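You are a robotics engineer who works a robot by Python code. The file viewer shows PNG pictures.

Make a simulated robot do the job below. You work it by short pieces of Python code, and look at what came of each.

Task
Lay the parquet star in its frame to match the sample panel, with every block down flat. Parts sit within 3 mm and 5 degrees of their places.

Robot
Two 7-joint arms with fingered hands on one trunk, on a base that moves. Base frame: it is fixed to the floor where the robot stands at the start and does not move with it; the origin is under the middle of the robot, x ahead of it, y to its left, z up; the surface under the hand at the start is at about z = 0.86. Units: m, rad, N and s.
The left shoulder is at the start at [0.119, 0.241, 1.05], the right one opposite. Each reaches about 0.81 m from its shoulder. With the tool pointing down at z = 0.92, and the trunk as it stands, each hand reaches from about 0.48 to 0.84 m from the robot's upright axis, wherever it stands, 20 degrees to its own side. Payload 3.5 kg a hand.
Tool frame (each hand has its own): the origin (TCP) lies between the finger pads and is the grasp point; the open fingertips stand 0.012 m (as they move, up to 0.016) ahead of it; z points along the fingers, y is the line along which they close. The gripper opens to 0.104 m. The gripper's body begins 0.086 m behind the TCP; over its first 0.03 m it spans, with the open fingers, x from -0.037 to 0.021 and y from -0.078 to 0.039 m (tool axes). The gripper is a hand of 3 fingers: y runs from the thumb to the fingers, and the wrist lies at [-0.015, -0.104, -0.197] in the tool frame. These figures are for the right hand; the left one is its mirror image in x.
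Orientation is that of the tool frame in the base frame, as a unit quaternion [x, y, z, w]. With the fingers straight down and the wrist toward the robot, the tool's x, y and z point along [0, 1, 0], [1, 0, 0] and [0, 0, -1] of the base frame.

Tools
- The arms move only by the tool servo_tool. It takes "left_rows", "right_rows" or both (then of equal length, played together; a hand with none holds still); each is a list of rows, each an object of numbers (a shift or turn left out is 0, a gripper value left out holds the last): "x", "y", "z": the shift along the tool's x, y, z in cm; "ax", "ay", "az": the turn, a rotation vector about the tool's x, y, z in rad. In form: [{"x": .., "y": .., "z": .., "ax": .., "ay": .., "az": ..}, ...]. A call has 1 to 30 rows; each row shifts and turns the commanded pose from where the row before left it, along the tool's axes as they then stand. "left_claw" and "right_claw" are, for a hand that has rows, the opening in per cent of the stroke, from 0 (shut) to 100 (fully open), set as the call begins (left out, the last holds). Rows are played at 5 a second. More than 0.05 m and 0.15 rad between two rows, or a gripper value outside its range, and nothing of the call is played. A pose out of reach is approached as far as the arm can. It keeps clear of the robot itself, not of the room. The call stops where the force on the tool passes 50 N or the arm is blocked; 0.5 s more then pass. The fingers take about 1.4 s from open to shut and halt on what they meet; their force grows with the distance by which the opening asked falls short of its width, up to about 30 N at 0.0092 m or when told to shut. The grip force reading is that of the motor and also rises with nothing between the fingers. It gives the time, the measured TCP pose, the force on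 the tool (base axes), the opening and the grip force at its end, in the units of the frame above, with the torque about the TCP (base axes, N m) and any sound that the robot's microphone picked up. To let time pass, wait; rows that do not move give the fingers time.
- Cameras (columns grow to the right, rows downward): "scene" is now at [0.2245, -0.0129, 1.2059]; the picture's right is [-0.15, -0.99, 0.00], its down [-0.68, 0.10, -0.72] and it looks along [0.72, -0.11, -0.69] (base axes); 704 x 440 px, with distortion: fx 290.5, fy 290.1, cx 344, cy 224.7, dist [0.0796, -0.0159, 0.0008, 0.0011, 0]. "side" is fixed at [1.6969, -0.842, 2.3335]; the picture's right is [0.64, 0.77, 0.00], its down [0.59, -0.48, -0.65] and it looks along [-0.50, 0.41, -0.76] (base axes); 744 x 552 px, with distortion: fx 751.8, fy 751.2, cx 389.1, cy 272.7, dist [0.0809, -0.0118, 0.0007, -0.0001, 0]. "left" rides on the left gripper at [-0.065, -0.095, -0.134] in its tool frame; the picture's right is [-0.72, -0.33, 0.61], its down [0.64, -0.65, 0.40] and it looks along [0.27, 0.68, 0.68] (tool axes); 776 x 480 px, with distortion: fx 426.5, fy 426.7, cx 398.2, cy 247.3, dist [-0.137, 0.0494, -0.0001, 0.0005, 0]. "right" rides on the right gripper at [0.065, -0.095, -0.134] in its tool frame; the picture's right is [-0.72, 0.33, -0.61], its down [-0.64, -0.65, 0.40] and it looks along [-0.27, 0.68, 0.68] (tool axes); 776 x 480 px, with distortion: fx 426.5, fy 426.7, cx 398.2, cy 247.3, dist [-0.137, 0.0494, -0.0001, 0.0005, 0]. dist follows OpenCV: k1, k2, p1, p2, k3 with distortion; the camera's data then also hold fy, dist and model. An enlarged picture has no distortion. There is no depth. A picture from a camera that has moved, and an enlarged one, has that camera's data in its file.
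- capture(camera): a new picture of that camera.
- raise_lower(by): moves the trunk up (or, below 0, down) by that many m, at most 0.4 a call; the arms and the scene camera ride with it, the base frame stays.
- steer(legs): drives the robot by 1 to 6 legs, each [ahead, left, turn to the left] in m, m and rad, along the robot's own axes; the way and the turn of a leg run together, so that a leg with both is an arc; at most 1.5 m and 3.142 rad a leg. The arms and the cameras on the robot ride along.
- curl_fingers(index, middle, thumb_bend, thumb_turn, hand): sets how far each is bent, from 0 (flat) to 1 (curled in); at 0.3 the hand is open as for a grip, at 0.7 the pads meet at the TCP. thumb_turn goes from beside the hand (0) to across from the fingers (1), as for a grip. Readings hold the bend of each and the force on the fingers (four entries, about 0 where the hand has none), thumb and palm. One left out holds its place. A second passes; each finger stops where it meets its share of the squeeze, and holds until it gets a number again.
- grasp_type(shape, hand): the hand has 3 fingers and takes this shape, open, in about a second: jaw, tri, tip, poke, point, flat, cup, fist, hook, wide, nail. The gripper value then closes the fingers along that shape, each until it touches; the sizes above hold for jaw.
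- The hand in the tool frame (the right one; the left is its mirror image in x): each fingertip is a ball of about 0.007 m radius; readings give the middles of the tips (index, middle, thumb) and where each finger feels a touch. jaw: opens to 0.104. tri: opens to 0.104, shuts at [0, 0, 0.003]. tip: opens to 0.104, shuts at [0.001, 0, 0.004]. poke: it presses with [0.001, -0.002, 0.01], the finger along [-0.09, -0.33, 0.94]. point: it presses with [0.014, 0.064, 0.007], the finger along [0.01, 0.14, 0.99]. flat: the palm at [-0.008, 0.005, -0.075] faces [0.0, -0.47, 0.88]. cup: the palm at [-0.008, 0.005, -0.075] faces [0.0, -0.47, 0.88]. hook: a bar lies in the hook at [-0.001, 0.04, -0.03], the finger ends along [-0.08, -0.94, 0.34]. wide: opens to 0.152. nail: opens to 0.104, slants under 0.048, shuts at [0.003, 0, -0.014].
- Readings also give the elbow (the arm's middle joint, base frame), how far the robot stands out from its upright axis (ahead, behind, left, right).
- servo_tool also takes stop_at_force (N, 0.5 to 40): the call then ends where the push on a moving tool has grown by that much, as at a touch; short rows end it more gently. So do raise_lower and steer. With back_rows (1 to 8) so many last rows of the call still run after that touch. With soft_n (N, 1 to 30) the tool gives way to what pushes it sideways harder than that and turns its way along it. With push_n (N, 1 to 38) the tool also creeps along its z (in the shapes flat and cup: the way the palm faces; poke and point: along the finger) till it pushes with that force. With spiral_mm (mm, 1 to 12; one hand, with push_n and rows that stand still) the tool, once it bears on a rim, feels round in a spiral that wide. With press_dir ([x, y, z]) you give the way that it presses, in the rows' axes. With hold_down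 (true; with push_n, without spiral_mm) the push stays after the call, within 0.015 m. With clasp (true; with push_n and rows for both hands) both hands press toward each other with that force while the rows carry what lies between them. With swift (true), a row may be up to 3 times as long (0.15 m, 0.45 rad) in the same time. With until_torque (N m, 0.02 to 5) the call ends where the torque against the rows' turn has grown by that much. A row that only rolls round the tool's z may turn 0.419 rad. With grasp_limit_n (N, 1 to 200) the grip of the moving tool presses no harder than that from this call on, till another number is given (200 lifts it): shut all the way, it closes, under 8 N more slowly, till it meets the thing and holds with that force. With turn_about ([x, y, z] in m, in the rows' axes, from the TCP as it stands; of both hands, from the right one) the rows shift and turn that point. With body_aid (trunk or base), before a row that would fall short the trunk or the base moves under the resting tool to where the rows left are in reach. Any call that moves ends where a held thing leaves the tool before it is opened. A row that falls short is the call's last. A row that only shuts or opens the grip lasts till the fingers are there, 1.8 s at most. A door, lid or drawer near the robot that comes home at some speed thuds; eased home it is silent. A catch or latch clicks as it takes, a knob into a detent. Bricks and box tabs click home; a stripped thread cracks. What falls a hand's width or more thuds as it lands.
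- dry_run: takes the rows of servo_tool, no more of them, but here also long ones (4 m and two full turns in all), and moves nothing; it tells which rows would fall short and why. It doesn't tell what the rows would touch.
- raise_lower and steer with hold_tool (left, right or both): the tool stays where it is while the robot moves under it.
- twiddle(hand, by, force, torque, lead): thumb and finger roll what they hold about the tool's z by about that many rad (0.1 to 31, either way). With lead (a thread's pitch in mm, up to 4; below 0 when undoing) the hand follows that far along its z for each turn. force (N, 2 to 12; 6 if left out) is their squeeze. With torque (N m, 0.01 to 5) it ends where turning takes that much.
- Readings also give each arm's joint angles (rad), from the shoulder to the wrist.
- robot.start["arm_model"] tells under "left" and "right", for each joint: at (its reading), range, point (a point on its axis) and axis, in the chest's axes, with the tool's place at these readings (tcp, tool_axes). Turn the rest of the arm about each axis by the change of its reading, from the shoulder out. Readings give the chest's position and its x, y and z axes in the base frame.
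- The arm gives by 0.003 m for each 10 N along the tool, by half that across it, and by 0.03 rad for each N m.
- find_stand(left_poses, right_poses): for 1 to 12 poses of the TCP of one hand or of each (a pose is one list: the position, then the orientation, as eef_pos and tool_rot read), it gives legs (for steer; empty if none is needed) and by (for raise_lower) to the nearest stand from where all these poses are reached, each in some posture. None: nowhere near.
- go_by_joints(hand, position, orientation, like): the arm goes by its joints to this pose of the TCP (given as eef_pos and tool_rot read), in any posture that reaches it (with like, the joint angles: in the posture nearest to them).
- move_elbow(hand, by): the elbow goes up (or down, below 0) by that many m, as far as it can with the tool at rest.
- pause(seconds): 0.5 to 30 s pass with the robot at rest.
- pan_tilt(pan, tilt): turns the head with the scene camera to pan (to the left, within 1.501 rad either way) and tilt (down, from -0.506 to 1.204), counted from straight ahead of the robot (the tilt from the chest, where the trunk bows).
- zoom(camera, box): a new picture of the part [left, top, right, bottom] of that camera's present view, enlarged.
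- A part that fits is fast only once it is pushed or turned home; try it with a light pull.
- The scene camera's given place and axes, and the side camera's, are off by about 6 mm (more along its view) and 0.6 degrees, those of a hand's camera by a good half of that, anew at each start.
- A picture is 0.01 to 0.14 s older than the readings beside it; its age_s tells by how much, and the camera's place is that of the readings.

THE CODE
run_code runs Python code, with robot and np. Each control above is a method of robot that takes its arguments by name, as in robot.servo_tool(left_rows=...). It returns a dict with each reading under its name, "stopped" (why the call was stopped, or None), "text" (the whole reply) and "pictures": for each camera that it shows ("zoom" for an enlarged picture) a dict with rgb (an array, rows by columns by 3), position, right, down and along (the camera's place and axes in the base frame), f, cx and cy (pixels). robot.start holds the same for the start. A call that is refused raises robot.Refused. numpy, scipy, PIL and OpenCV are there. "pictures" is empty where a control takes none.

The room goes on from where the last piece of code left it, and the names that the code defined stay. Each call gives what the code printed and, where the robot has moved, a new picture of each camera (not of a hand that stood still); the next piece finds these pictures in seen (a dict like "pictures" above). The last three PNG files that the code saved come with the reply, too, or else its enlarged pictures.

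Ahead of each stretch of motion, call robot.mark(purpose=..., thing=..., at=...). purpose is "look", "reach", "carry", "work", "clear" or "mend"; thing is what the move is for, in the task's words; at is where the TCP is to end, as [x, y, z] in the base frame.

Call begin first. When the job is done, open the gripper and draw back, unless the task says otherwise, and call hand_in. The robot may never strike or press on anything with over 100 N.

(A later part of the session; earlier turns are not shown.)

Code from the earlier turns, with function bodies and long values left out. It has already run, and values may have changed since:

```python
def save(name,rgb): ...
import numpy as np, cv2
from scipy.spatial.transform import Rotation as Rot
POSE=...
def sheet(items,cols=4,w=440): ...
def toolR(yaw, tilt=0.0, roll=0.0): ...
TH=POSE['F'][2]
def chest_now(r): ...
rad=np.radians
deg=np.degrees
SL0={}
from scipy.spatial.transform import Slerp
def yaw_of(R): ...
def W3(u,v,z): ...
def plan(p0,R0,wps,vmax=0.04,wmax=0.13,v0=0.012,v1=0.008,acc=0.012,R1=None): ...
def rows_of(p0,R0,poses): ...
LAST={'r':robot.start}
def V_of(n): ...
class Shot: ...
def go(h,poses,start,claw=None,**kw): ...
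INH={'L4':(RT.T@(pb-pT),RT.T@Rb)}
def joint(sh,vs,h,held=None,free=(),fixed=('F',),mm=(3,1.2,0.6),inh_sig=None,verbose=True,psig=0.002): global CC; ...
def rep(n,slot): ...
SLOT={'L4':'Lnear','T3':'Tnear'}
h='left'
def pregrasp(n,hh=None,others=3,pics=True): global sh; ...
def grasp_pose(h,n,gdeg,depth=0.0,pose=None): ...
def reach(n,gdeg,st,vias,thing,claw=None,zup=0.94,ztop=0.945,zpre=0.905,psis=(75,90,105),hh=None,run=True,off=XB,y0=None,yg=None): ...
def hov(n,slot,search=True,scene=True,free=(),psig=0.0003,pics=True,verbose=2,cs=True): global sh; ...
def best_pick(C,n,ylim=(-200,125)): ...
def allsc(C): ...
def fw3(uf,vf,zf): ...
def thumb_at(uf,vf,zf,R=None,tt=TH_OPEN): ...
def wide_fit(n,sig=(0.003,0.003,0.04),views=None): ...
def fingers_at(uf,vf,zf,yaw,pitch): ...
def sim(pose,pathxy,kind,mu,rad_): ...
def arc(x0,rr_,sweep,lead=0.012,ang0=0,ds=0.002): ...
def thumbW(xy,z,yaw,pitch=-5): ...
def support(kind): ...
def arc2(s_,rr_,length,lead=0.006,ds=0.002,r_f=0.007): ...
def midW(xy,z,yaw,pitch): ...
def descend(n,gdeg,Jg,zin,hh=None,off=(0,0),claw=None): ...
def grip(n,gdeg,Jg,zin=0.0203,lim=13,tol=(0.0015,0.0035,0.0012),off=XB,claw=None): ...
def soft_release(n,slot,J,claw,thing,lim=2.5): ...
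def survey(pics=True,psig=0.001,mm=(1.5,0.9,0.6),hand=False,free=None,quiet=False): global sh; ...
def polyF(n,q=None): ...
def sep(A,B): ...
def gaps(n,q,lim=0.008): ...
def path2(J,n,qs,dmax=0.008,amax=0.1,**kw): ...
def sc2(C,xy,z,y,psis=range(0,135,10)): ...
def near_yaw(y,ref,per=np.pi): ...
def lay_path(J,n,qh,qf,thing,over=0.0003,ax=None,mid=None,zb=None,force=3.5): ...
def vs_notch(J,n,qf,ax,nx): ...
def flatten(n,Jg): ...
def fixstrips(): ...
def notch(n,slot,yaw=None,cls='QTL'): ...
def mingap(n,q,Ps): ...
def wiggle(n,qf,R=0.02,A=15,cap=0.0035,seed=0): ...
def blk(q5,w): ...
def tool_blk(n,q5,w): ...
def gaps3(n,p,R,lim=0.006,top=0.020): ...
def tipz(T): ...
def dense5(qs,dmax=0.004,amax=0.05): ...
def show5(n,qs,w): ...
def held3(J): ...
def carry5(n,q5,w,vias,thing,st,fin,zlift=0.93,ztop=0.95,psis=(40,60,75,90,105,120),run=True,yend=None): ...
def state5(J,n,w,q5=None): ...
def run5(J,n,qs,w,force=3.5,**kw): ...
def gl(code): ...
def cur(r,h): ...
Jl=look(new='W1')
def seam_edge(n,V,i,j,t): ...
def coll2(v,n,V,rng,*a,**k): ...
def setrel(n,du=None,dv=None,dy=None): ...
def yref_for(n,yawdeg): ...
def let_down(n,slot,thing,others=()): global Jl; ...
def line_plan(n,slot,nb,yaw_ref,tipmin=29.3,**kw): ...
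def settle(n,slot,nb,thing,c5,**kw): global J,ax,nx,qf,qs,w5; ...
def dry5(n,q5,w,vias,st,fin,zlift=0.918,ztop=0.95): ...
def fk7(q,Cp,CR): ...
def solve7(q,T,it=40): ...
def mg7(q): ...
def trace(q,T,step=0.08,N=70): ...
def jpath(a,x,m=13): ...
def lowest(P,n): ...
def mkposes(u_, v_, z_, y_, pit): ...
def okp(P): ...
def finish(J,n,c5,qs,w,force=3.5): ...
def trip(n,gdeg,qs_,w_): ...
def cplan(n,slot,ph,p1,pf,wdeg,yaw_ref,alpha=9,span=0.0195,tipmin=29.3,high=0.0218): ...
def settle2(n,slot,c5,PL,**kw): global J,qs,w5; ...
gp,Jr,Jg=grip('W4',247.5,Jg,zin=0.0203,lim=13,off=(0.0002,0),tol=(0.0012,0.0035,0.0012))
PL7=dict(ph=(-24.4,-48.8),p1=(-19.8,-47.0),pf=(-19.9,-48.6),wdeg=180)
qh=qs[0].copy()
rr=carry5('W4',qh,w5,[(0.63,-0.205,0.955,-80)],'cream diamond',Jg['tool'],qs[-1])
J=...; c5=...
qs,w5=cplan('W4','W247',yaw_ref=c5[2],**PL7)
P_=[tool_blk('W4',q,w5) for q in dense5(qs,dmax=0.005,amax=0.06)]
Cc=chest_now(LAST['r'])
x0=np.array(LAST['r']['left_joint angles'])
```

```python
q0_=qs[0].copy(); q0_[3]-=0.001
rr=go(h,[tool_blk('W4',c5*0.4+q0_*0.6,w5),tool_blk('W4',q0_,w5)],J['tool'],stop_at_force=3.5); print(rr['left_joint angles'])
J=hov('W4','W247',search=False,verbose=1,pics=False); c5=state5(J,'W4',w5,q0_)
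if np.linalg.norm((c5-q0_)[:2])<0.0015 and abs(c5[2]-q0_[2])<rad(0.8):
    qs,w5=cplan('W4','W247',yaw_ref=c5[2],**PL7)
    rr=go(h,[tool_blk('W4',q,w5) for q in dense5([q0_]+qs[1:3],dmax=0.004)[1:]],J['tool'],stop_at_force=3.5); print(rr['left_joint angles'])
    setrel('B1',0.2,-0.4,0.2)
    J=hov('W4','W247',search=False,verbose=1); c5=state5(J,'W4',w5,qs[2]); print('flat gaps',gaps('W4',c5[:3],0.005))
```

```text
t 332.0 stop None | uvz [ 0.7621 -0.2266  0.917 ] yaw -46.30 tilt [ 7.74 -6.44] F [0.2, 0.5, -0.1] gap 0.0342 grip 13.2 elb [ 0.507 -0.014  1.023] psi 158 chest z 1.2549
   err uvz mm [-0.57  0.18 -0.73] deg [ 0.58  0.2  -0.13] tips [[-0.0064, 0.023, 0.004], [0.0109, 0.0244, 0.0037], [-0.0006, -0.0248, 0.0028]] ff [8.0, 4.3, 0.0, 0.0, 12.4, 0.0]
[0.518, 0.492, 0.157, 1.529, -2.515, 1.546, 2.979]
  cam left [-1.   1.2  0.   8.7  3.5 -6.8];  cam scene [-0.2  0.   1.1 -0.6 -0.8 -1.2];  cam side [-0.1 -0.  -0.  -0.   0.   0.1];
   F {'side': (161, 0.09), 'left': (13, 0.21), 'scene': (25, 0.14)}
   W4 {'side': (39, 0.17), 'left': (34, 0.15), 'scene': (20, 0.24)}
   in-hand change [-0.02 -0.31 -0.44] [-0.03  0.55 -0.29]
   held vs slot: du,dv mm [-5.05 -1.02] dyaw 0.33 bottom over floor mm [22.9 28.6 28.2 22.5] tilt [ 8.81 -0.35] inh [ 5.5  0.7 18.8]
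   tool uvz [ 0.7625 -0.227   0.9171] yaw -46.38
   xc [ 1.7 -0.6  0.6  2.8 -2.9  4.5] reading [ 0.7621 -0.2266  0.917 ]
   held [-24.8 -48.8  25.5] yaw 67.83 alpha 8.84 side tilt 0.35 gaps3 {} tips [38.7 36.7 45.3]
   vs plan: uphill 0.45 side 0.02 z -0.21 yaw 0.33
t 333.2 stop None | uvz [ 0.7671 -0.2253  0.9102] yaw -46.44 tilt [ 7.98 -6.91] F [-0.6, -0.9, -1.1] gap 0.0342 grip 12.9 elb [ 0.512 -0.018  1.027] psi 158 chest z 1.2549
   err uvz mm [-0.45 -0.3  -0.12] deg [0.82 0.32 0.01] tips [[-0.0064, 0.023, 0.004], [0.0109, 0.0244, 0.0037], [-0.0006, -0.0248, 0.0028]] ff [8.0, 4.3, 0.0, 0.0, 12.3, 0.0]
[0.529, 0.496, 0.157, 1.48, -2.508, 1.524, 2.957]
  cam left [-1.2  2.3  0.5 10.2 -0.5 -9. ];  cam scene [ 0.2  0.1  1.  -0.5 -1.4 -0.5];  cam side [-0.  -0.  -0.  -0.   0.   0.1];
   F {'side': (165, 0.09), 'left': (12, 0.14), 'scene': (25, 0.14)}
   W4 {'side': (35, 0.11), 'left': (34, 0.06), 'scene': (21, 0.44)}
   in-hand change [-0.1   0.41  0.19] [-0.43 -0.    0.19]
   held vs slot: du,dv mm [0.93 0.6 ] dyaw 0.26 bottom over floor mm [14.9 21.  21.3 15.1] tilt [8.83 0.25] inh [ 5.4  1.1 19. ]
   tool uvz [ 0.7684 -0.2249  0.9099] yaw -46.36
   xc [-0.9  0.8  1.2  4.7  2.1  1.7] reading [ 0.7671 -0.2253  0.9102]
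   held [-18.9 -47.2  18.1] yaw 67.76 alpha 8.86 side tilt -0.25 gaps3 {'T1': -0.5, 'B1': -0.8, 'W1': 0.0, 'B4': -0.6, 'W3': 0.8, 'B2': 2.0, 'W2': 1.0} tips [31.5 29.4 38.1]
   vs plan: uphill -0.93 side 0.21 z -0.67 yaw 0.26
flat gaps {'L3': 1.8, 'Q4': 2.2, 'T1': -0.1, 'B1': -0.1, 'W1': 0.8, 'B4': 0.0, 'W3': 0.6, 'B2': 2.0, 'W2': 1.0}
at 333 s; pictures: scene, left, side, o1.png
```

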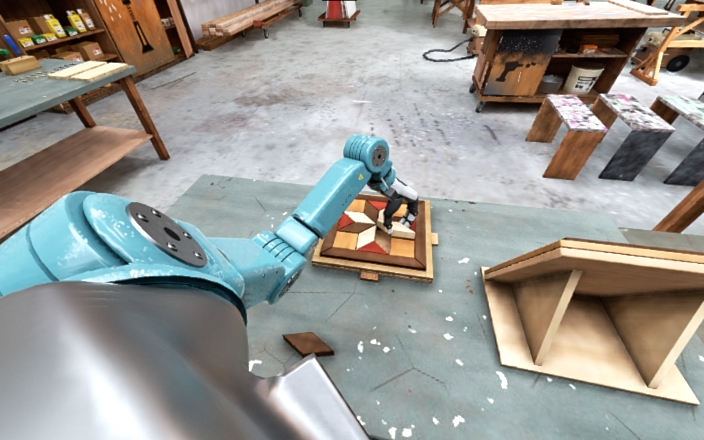

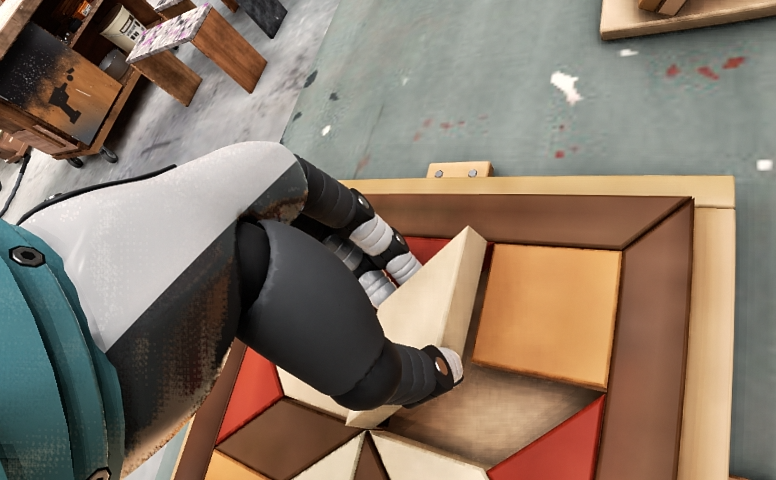

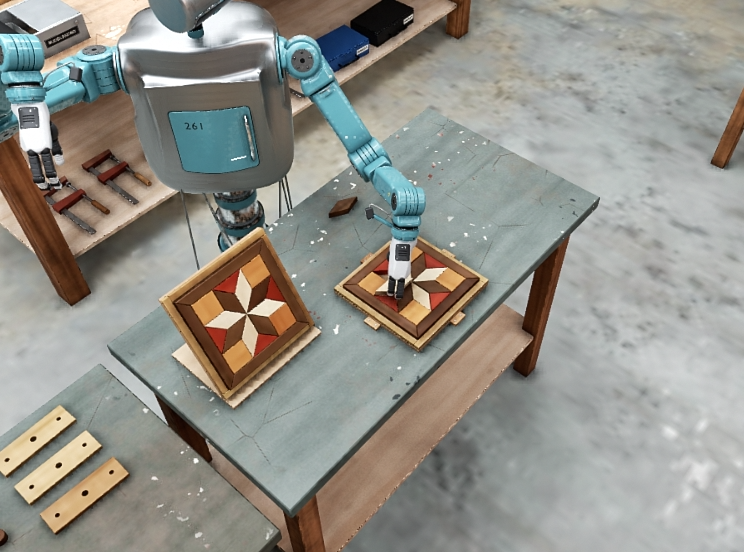

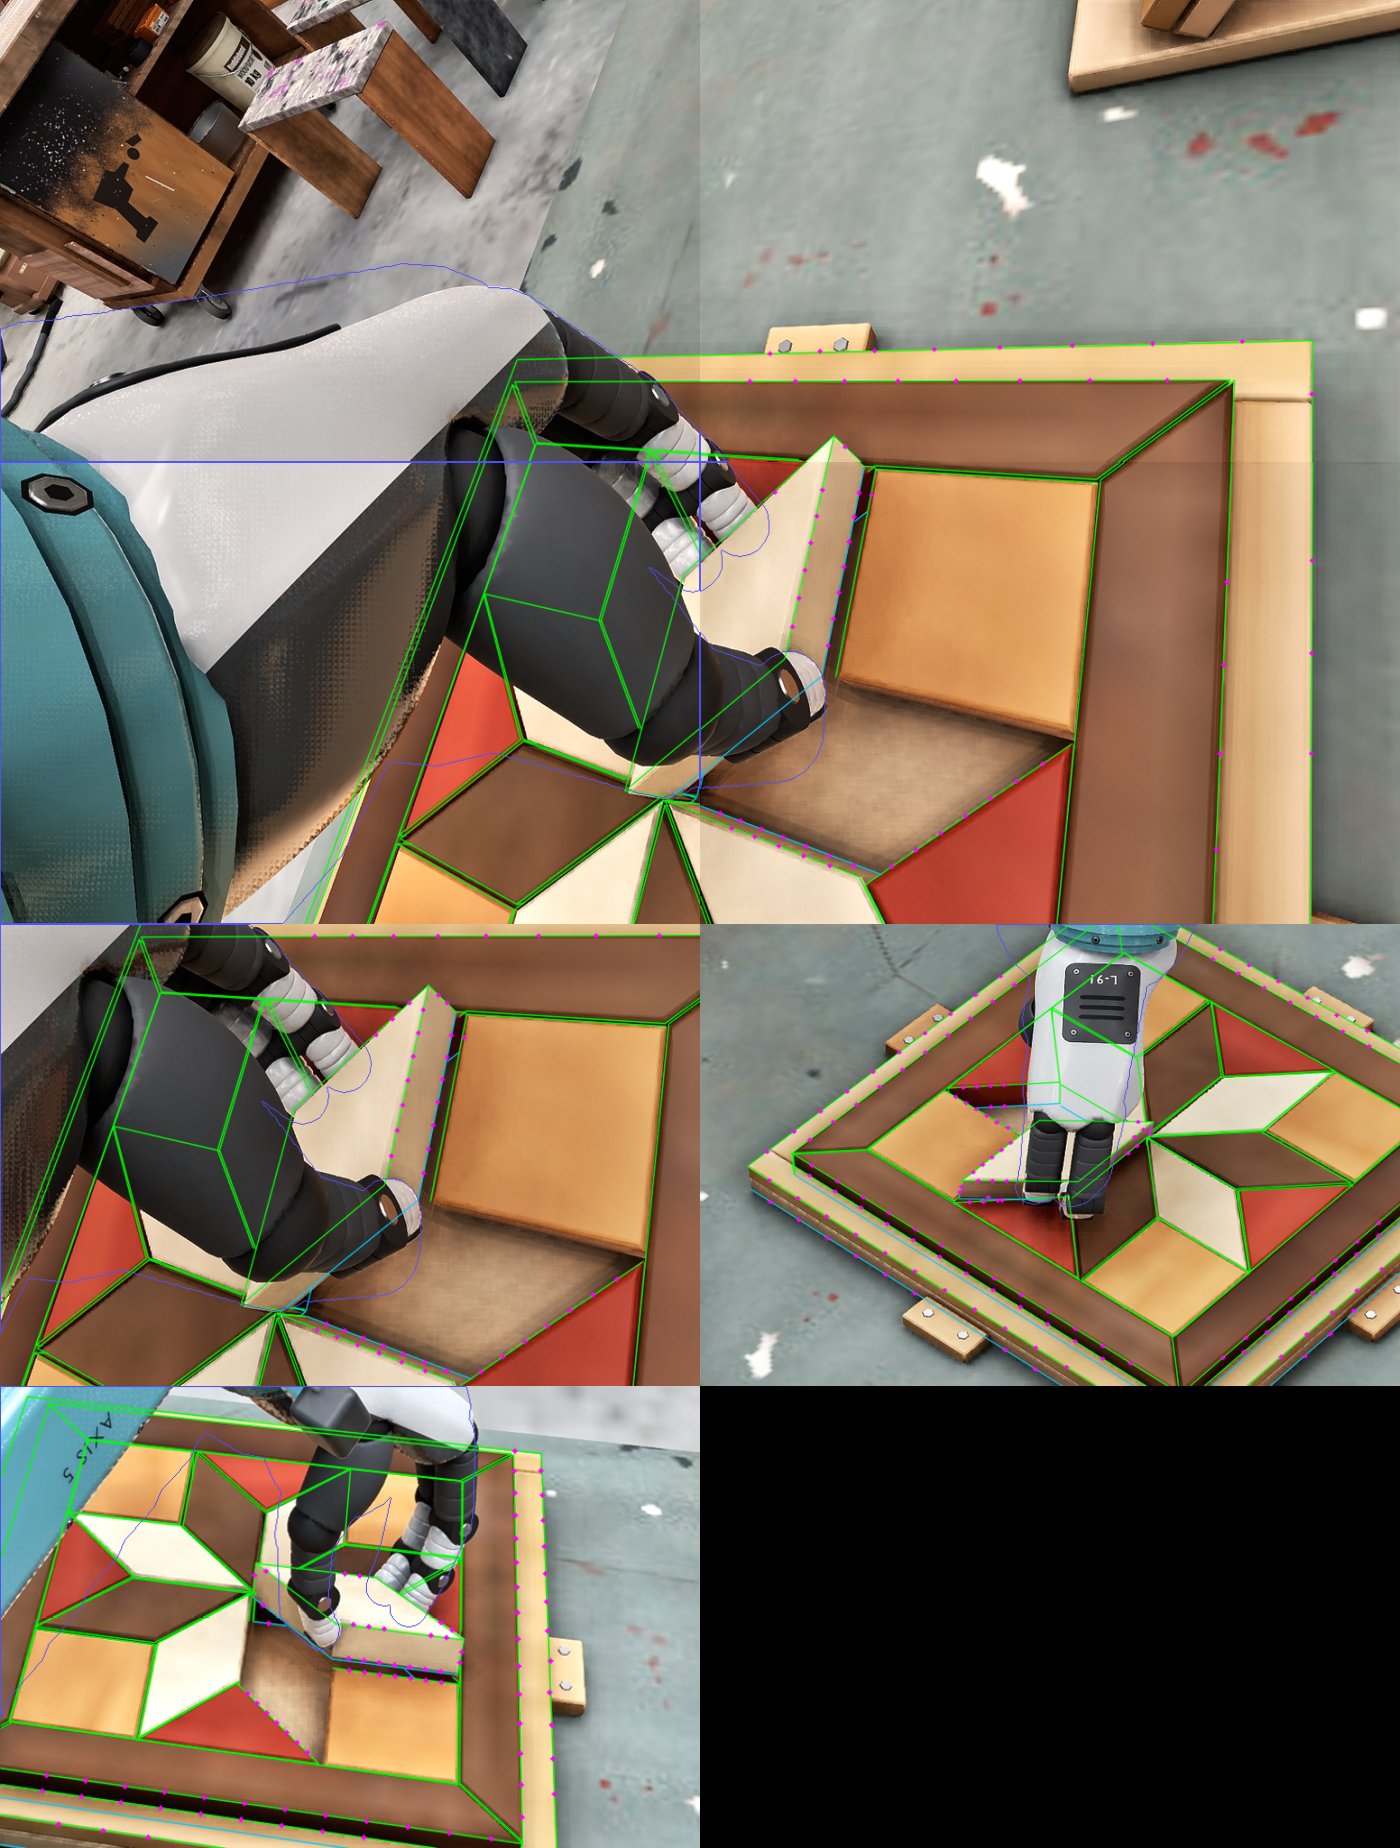

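```python
PL7.update(p1=(-19.6,-47.0),pf=(-19.6,-48.7)); setrel('T1',-0.6)
ok,c5=settle2('W4','W247',c5,PL7); print(ok,LAST['r']['left_joint angles'])
if ok: let_down('W4','W247','cream diamond')
```

```text
t 334.8 stop None | uvz [ 0.7636 -0.2279  0.9065] yaw -46.44 tilt [ 1.64 -0.43] F [0.7, 0.3, -0.1] gap 0.0342 grip 12.9 elb [ 0.484 -0.004  1.008] psi 157 chest z 1.2548
   err uvz mm [-1.05 -1.42  0.15] deg [ 0.46 -0.1  -0.6 ] tips [[-0.0064, 0.023, 0.004], [0.0109, 0.0244, 0.0037], [-0.0006, -0.0248, 0.0028]] ff [8.0, 4.3, 0.0, 0.0, 12.3, 0.1]
  cam left [ 0.2  1.1 -0.5  2.8 -6.9 -5.7];  cam side [-0.   0.  -0.1 -0.   0.   0.1];
   F {'side': (164, 0.08), 'left': (20, 0.09)}
   W4 {'side': (28, 0.08), 'left': (19, 0.06)}
   in-hand change [ 0.09 -0.04  0.33] [ 0.   -0.22  0.18]
   held vs slot: du,dv mm [-0.24 -1.42] dyaw -0.49 bottom over floor mm [15.4 15.2 15.3 15.5] tilt [-0.32  0.06] inh [ 5.5  1.1 19.3]
   tool uvz [ 0.764  -0.2271  0.907 ] yaw -46.15
   xc [-0.1  0.9 -0.1  4.3 -1.1  3.5] reading [ 0.7636 -0.2279  0.9065]
   held [-20.  -49.2  15.3] yaw 67.01 alpha -0.32 side tilt -0.06 gaps3 {'L3': 0.0, 'Q4': 0.4, 'T1': -0.5, 'B1': 0.5, 'W1': 1.8, 'B4': 1.7, 'W3': 3.0, 'B2': 3.8, 'W2': 2.8} tips [30.3 30.4 32.4]
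   vs plan: uphill 0.44 side 0.52 z 0.40 yaw -0.49
True [0.41, 0.475, 0.159, 1.642, -2.583, 1.415, 2.965]
  released t 336.2 None gap 0.0499 F [0.0, 0.1, -0.2] ff [0.1, 0.1, 0.1, 0.0, 0.0, 0.0]
   wide fit [-0.4  1. ] 0.9 score 51.1
  cam left [-0.6  0.5 -0.5  0.4 -2.1 -3.9];  cam side [-0.   0.  -0.1 -0.   0.  -0. ];
   F {'side': (102, 0.09), 'left': (31, 0.05)}
L4 Lnear du,dv [-0.29 -0.86] dyaw 0.03
T3 Tnear du,dv [-0.5   0.94] dyaw 0.45
L2 Lleft du,dv [-0.74  0.11] dyaw 0.03
L3 Lright du,dv [ 0.04 -0.09] dyaw 0.05
T4 Tfar du,dv [ 0.4 -0.5] dyaw -0.02
Q4 Q225 du,dv [-0.56 -0.09] dyaw 0.40
Q3 Q135 du,dv [-0.73  0.17] dyaw -0.20
L1 Lfar du,dv [-0.17  0.95] dyaw 0.23
T2 Tleft du,dv [0.44 0.45] dyaw 0.56
T1 Tright du,dv [-0.6  -0.27] dyaw 0.29
Q2 Q315 du,dv [ 0.48 -0.17] dyaw 0.14
Q1 Q45 du,dv [-0.46  0.29] dyaw 0.38
B1 B292 du,dv [ 0.2 -0.4] dyaw 0.20
W1 W337 du,dv [ 0.5  -0.62] dyaw 0.30
B4 B22 du,dv [-0.47 -0.82] dyaw 0.31
W3 W67 du,dv [-0.16 -0.13] dyaw 0.07
B2 B112 du,dv [-0.2  0.9] dyaw -0.26
W2 W157 du,dv [0.19 0.18] dyaw 0.27
W4 W247 du,dv [-0.68 -0.38] dyaw 0.37
at 336 s; pictures: scene, left, side, o1.png
```

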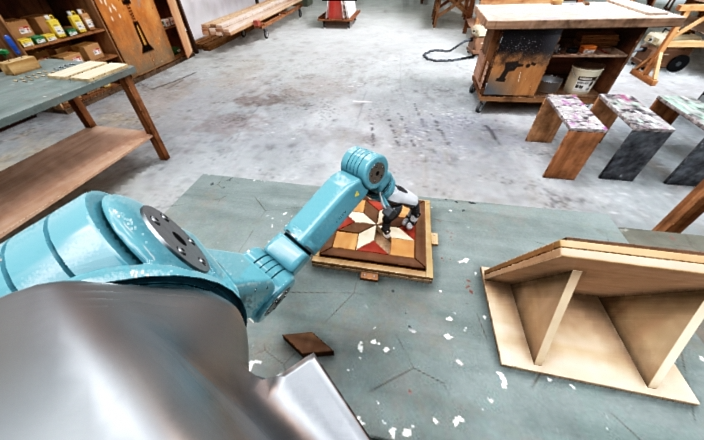

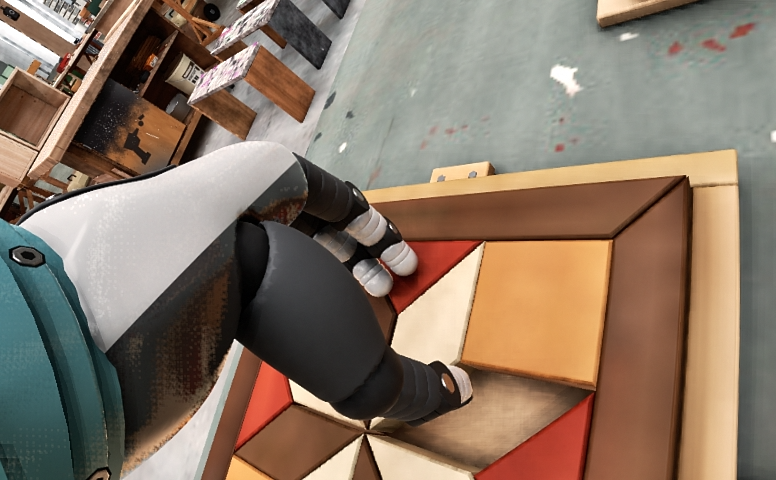

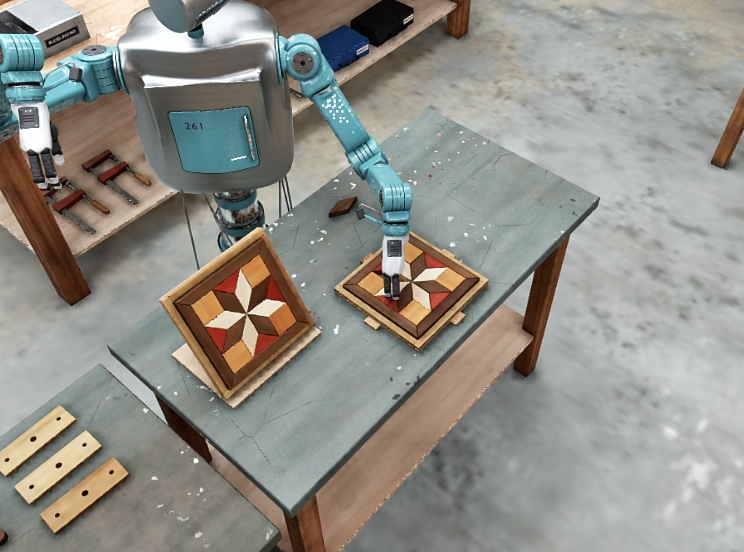

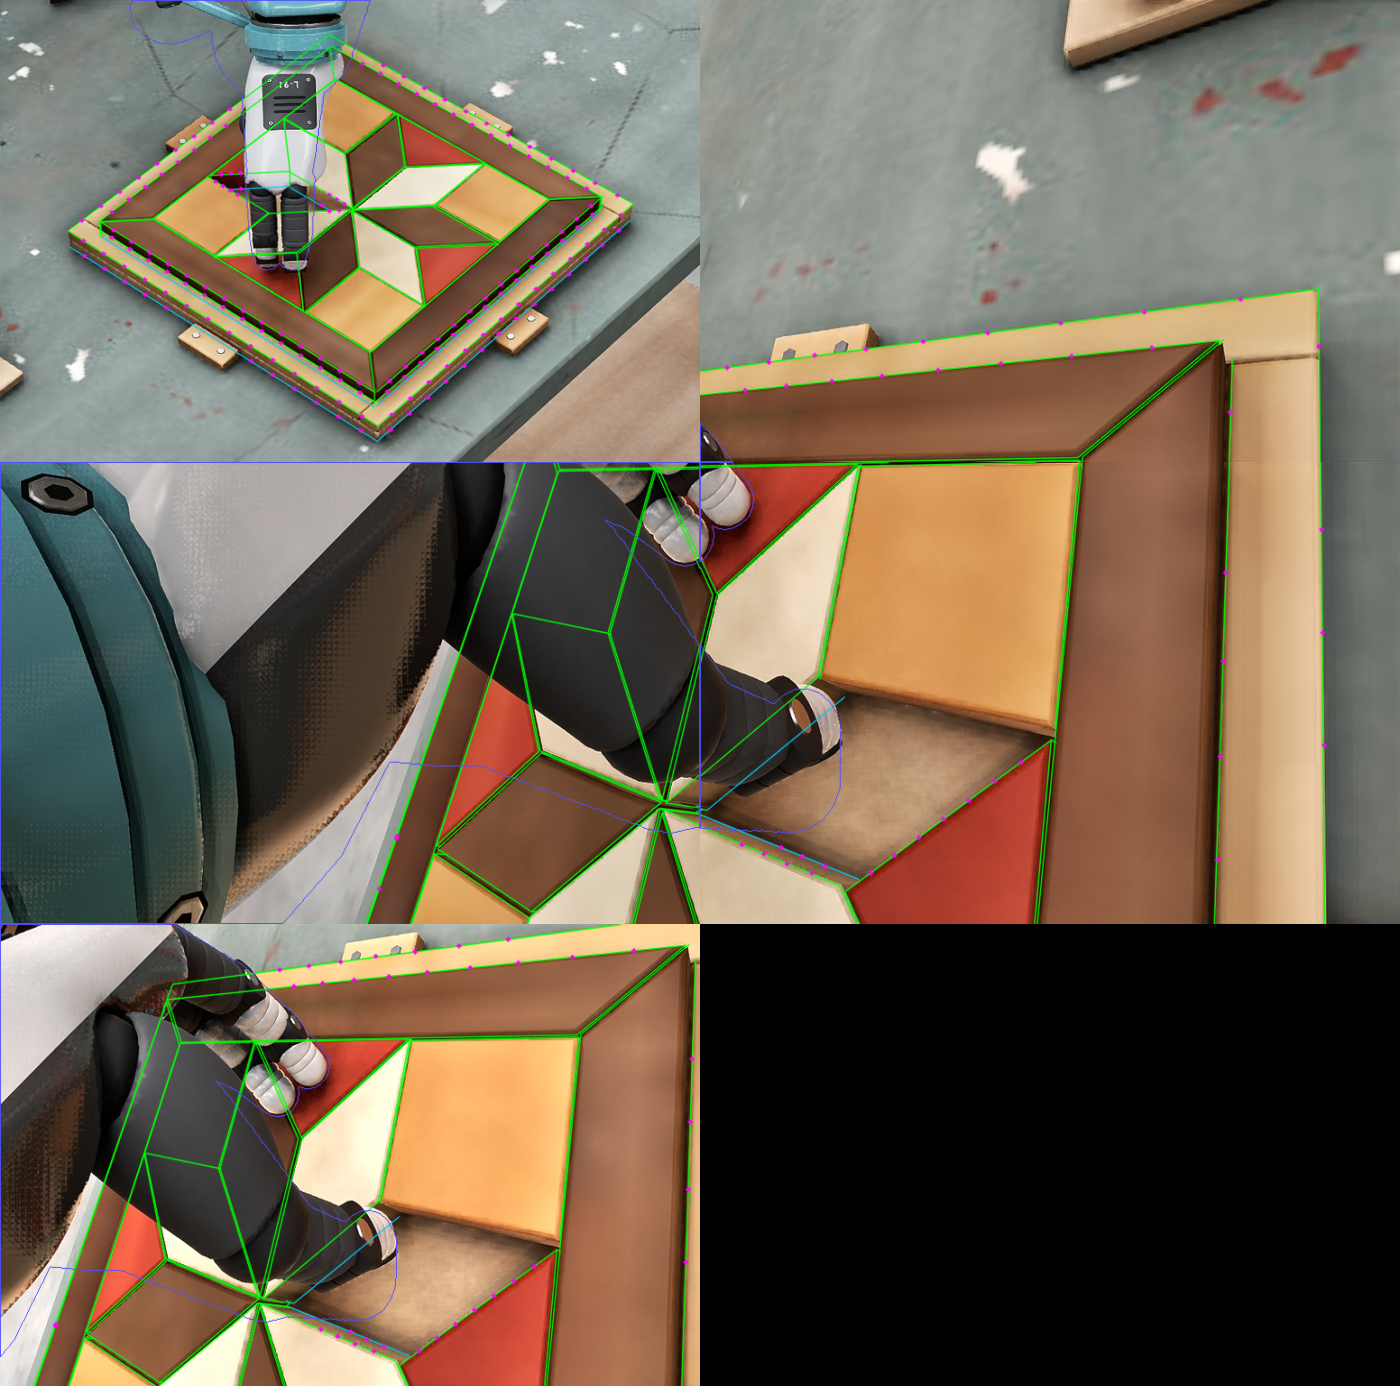

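```python
st=Jl['tool']; Cc=chest_now(LAST['r']); x0=np.array(LAST['r']['left_joint angles'])
PL8=dict(ph=(-47.65-5.5,-19.5-2.3),p1=(-47.6,-19.5),pf=(-47.9,-19.8),wdeg=202.5,alpha=8,span=0.0)
tips_save=LAST['r']['left_fingertips']; LAST['r']['left_fingertips']=[[-0.006,0.0225,0.004],[0.011,0.0233,0.0043],[0,-0.026,0.003]]
def follow(x,P,m=6):
    "greedy margin-keeping track through tool poses"
    out=[]
    for A_,B_ in zip(P[:-1],P[1:]):
        sl=Slerp([0,1],Rot.from_matrix([A_[1],B_[1]]))
        for t in np.linspace(0,1,m+1)[1:]:
            T_=(A_[0]+(B_[0]-A_[0])*t,sl(t).as_matrix()); x=solve7(x,T_); tr=trace(x,T_,N=3); x=max(tr,key=lambda y:mg7(y).min())
        out.append(x)
    return out
for g_,c_,yp,ym in ((112.5,-0.003,-45,-105),(67.5,0.0052,-90,-128)):
    INH['B3']=(np.array([c_,0,0.0198]),grasp_pose(h,'B3',g_)[1].T@Rot.from_euler('z',POSE['B3'][2]).as_matrix())
    qsC,wC=cplan('B3','B202',yaw_ref=yref_for('B3',yp),**PL8)
    g,Rg,_=grasp_pose(h,'B3',g_); Th=tool_blk('B3',qsC[0],wC); Tf=tool_blk('B3',qsC[-1],wC); up=lambda T,z:(np.r_[T[0][:2],z],T[1])
    mid=(W3(0.62,-0.15,0.95),toolR(TH+rad(ym)))
    P=[up(st,0.94),mid,(np.r_[g[:2],0.94],Rg),(np.r_[g[:2],0.88],Rg),(np.r_[g[:2],0.93],Rg),mid,up(Th,0.95),Th,Tf]
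    print(g_,robot.dry_run(left_rows=rows_of(*st,P))['text'].split('\n')[0][:250])
    for y in follow(x0,[st]+P): print('    ',y.round(2),'Ez %.2f mg %.2f'%(fk7(y,*Cc)[3][2],mg7(y).min()))
show5('B3',qsC,wC)
LAST['r']['left_fingertips']=tips_save
```

```text
112.5 every row is in reach
     [ 0.5   0.33  0.31  1.69 -2.72  1.59  2.84] Ez 1.00 mg 0.15
     [-0.11  1.07  0.21  1.98 -1.55  1.32  2.28] Ez 1.11 mg 0.54
     [-0.5   1.3   0.25  2.31 -1.33  1.44  1.58] Ez 1.18 mg 0.20
     [ 0.03  1.47 -0.58  2.2  -1.34  1.11  1.45] Ez 1.21 mg 0.32
     [ 0.24  1.62 -0.7   2.3  -1.2   1.1   1.46] Ez 1.25 mg 0.22
     [ 0.43  1.59 -0.72  1.98 -1.14  0.77  2.14] Ez 1.25 mg 0.54
     [ 0.88  1.37 -1.02  1.78 -1.87  0.79  3.57] Ez 1.20 mg -0.57
     [ 0.84  1.34 -1.04  1.74 -1.91  0.73  3.57] Ez 1.19 mg -0.57
     [ 0.8   1.33 -1.06  1.8  -2.21  0.72  3.76] Ez 1.19 mg -0.76
67.5 every row is in reach
     [ 0.5   0.33  0.31  1.69 -2.72  1.59  2.84] Ez 1.00 mg 0.15
     [ 0.2   1.19 -0.14  1.82 -1.34  1.41  1.89] Ez 1.14 mg 0.59
     [ 0.55  1.31 -0.82  2.31 -1.39  1.75  1.17] Ez 1.17 mg 0.20
     [ 0.47  1.23 -0.9   2.2  -1.56  1.68  1.08] Ez 1.15 mg 0.32
     [ 0.53  1.29 -0.84  2.3  -1.42  1.74  1.15] Ez 1.17 mg 0.22
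     [ 0.6   1.42 -0.74  1.82 -1.12  1.17  1.8 ] Ez 1.21 mg 0.70
     [ 1.27  1.29 -1.45  1.41 -0.96  0.92  2.16] Ez 1.21 mg 0.84
     [ 1.31  1.25 -1.58  1.37 -0.88  0.85  2.07] Ez 1.21 mg 0.93
     [ 1.37  1.27 -1.69  1.47 -1.04  0.7   2.16] Ez 1.22 mg 0.84
  [-53.2 -21.8  29.8] [-157.5    8. ] {} tips [48.1 45.6 45.7]
  [-53.2 -21.8  25.8] [-157.5    8. ] {'B4': 3.7, 'W2': 3.1, 'W4': 2.6} tips [44.1 41.6 41.7]
  [-53.2 -21.8  21.8] [-157.5    8. ] {'W1': 5.7, 'B4': 3.4, 'W2': 2.9, 'W4': 2.4} tips [40.1 37.6 37.7]
  [-50.4 -20.7  21.8] [-157.5    8. ] {'B1': 3.5, 'W1': 3.1, 'B4': 2.3, 'W3': 3.3, 'B2': 3.6, 'W2': 1.7, 'W4': 1.3} tips [40.1 37.6 37.7]
  [-47.6 -19.5  21.8] [-157.5    8. ] {'B1': 1.4, 'W1': 2.0, 'B4': 1.1, 'W3': 0.6, 'B2': 1.5, 'W2': 0.6, 'W4': 0.1} tips [40.1 37.6 37.7]
  [-47.6 -19.5  20.9] [-157.5    5.3] {'B1': 1.5, 'W1': 2.0, 'B4': 1.2, 'W3': 0.7, 'B2': 1.5, 'W2': 0.5, 'W4': 0.1} tips [38.4 36.7 37.1]
  [-47.6 -19.5  20. ] [-157.5    2.7] {'T3': 1.8, 'Q4': 1.2, 'B1': 1.5, 'W1': 2.0, 'B4': 1.2, 'W3': 0.7, 'B2': 1.6, 'W2': 0.5, 'W4': 0.2} tips [36.7 35.6 36.5]
  [-47.6 -19.5  19.1] [-157.5    0. ] {'L4': 1.6, 'T3': 1.4, 'Q4': 0.9, 'B1': 1.5, 'W1': 2.1, 'B4': 1.2, 'W3': 0.8, 'B2': 1.6, 'W2': 0.5, 'W4': 0.2} tips [34.9 34.6 35.9]
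  [-47.6 -19.5  16.6] [-157.5    0. ] {'L4': 1.6, 'T3': 1.4, 'Q4': 0.9, 'B1': 1.5, 'W1': 2.1, 'B4': 1.2, 'W3': 0.8, 'B2': 1.6, 'W2': 0.5, 'W4': 0.2} tips [32.4 32.1 33.4]
  [-47.6 -19.5  14.1] [-157.5    0. ] {'L4': 1.6, 'T3': 1.4, 'Q4': 0.9, 'B1': 1.5, 'W1': 2.1, 'B4': 1.2, 'W3': 0.8, 'B2': 1.6, 'W2': 0.5, 'W4': 0.2} tips [29.9 29.6 30.9]
  [-47.9 -19.8  14.1] [-157.5    0. ] {'L4': 1.3, 'T3': 1.4, 'Q4': 0.6, 'B1': 1.5, 'W1': 2.1, 'B4': 1.2, 'W3': 1.1, 'B2': 1.9, 'W2': 0.8, 'W4': 0.2} tips [29.9 29.6 30.9]
at 336 s; pictures: scene, side
```

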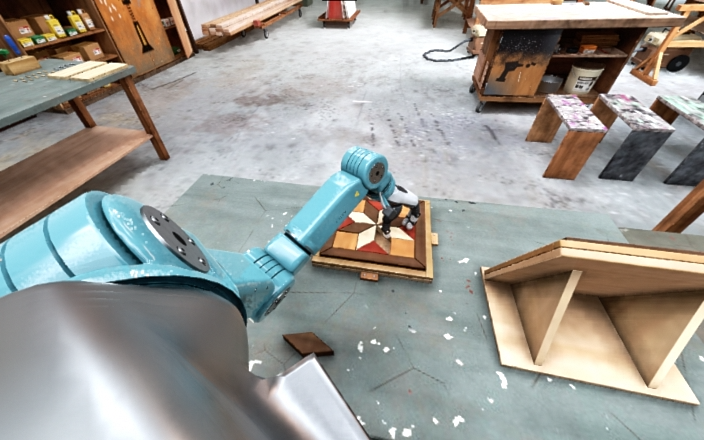

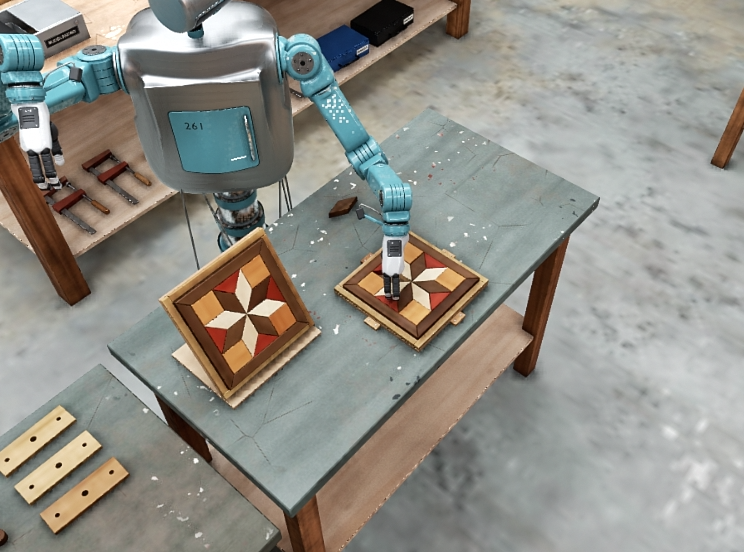

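```python
vias=[(0.62,-0.15,0.955,-128)]
y0=yaw_of(st[1]); g,Rg,_=grasp_pose(h,'B3',67.5)
wp=[np.r_[st[0][:2],0.94,y0]]+[np.r_[W3(a_,b_,c_),TH+rad(d_)] for a_,b_,c_,d_ in vias]+[np.r_[g[:2],0.94,yaw_of(Rg)],np.r_[g[:2],0.905,yaw_of(Rg)]]
P=plan(*st,wp,v0=0.008,v1=0.007,acc=0.011,R1=Rg); ys=np.unwrap([yaw_of(p[1])-TH for p in P]); print(deg(ys).round(0))
if np.all(np.diff(ys)<0.01) and len(P)<=29:
    rr=reach('B3',67.5,st,vias,'brown diamond',off=(0.0002,0),ztop=0.94,psis=(60,75,90,105,120))
    if rr: print(rr['left_joint angles']); Jg=pregrasp('B3')
```

```text
[ -46.  -49.  -54.  -62.  -69.  -76.  -84.  -91.  -99. -106. -113. -121. -128. -136. -143. -150. -158. -165. -173. -180. -188. -195. -202. -208. -209. -209.]
26 rows; hand-sample 0.175; reach 0.296..0.435 margin [-0.3   0.24  0.24  0.08 -0.16] arm clear [0.215 0.215 0.212 0.156 0.104]
   grip yaw 150.6
t 341.8 stop None | uvz [ 0.4656 -0.0763  0.9056] yaw 150.57 tilt [0.23 0.07] F [-0.7, 0.2, 0.2] gap 0.0502 grip 0.0 elb [0.531 0.137 1.133] psi 98 chest z 1.2543
   err uvz mm [-1.19  0.69  0.61] deg [-0.15 -0.19  0.01] tips [[-0.0057, 0.0333, 0.0036], [0.0105, 0.0336, 0.004], [0.0002, -0.0341, 0.0027]] ff [0.0, 0.0, 0.0, 0.0, 0.0, 0.0]
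[0.305, 1.204, -0.637, 2.255, -1.529, 1.803, 1.126]
  cam left [ 1.3  1.3 -2.1 -4.5 -1.   2.3];
   B3 {'left': (25, 0.04)}
   B3 coarse [ 1.3  2.4 -1.1 -2.1  0.8  0.3] moved [-0.12  0.03] 0.00 tool [ 0.4684 -0.0779  0.9056] cam [ 0.4656 -0.0763  0.9056] eef [ 0.4669 -0.0746  0.9052]
at 342 s; pictures: scene, left, side, o1.png
```

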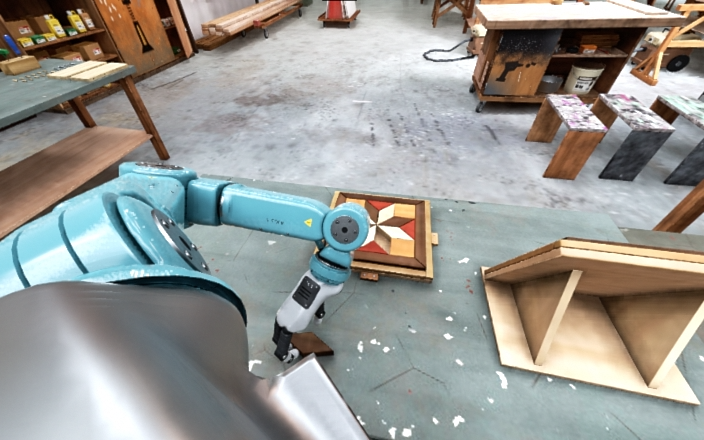

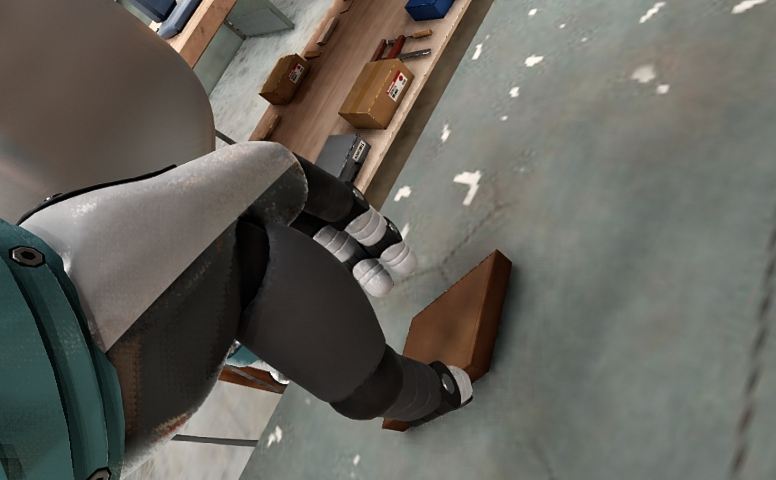

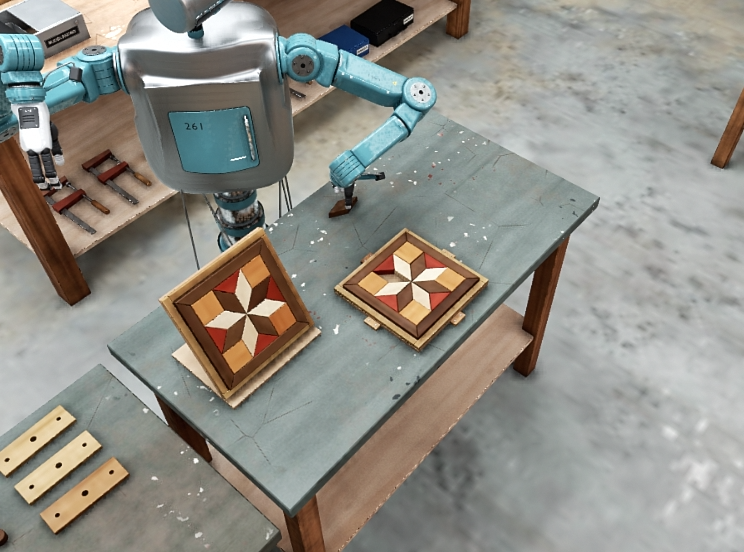

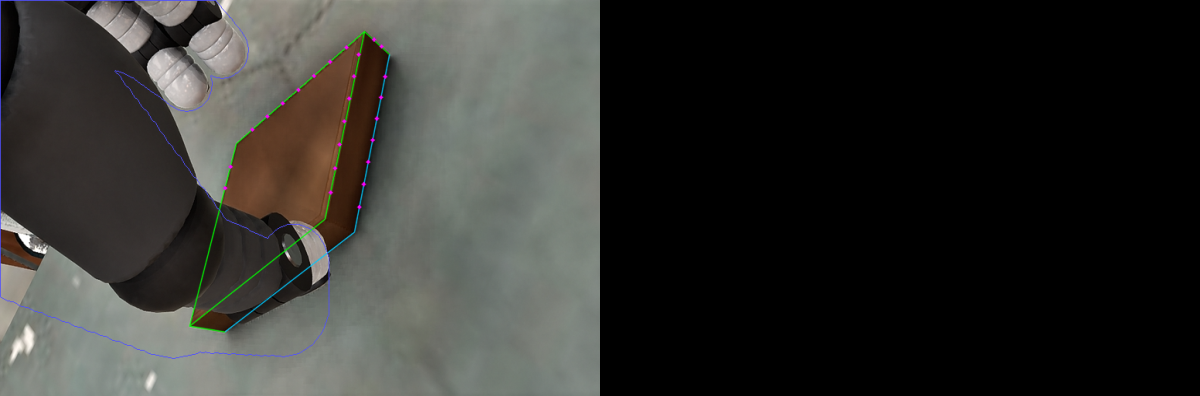

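```python
gp,Jr,Jg=grip('B3',67.5,Jg,zin=0.0200,lim=13,off=(0.0002,0),tol=(0.0012,0.0035,0.0012))
if Jg:
    flatten('B3',Jg)
    sh=Shot(LAST['r'],[h]); Q=np.array([fw3(x,y,z) for x in (-0.11,0.02) for y in (-0.06,0.02) for z in (0,0.02)])
    VF_=V_of('F'); vs_=[sh.on('side',Q,margin=1.1),sh.on('side',VF_,margin=1.05)]
    Js=joint(sh,vs_,h,free=['W2','W4','T3','Q4'],fixed=['F']+[m for m in SLOT if m[0]=='L'],mm=(1.2,0.8,0.6),verbose=2,psig=0.0006)
    for m in ['W2','W4','T3','Q4']: rep(m,SLOT[m])
    save('o1.png',sheet([vs_[0]['rgb'],Js['ims'][0]],2,800)); print(gaps('B3',SL0['B202'],0.003))
```

```text
t 343.0 stop None | uvz [ 0.4643 -0.0775  0.8801] yaw 150.53 tilt [-0.16 -0.3 ] F [0.4, -0.3, -0.2] gap 0.0502 grip 0.1 elb [0.527 0.134 1.124] psi 98 chest z 1.2543
   err uvz mm [-2.35 -0.53 -0.2 ] deg [ 0.34  0.04 -0.03] tips [[-0.0057, 0.0333, 0.0036], [0.0105, 0.0336, 0.004], [0.0002, -0.0341, 0.0027]] ff [0.0, 0.0, 0.0, 0.1, 0.0, 0.0]
   at grip: off in tool xyz mm [1.07 2.42 2.33] yaw -0.03
   corrected [0.49 1.61 0.32]
  closed t 345.0 gap 0.0353 grip 13.0 ff [7.9, 4.4, 0.0, 0.0, 12.1, 0.1] F [0.5, 0.6, 0.9] 
   tips [[-0.0061, 0.0223, 0.0037], [0.0107, 0.0242, 0.003], [0.0009, -0.0259, 0.0027]] touch [[-0.0057, 0.0191, 0.0039], [0.0106, 0.019, 0.0036], [0.0, -0.0201, 0.003]]
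   coarse [-0.   3.3  0.7] [ 0.8 -0.9 -0.2] score 13.2
   in hand [ 4.6 -2.1 20.5] before 19.7 block z 1.6 tilt [-2.51 -1.66]
  cam side [-0.1  0.1 -0.1 -0.   0.1  0.1];
   F {'side': (168, 0.09)}
   L4 {'side': (28, 0.1)}
   L2 {'side': (24, 0.02)}
   L3 {'side': (25, 0.13)}
   L1 {'side': (21, 0.1)}
   W2 {'side': (18, 0.11)}
   W4 {'side': (14, 0.06)}
   T3 {'side': (24, 0.07)}
   Q4 {'side': (14, 0.14)}
W2 W157 du,dv [ 0.19 -0.14] dyaw 0.39
W4 W247 du,dv [-0.37 -0.68] dyaw 0.14
T3 Tnear du,dv [-0.58  1.01] dyaw 0.42
Q4 Q225 du,dv [-0.56 -0.14] dyaw 0.16
{'L4': 1.4, 'T3': 1.6, 'Q4': 0.7, 'B1': 1.4, 'W1': 2.0, 'B4': 1.1, 'W3': 1.0, 'B2': 1.9, 'W2': 0.4, 'W4': 0.7}
at 345 s; pictures: scene, left, side, o2.png, o1.png
```

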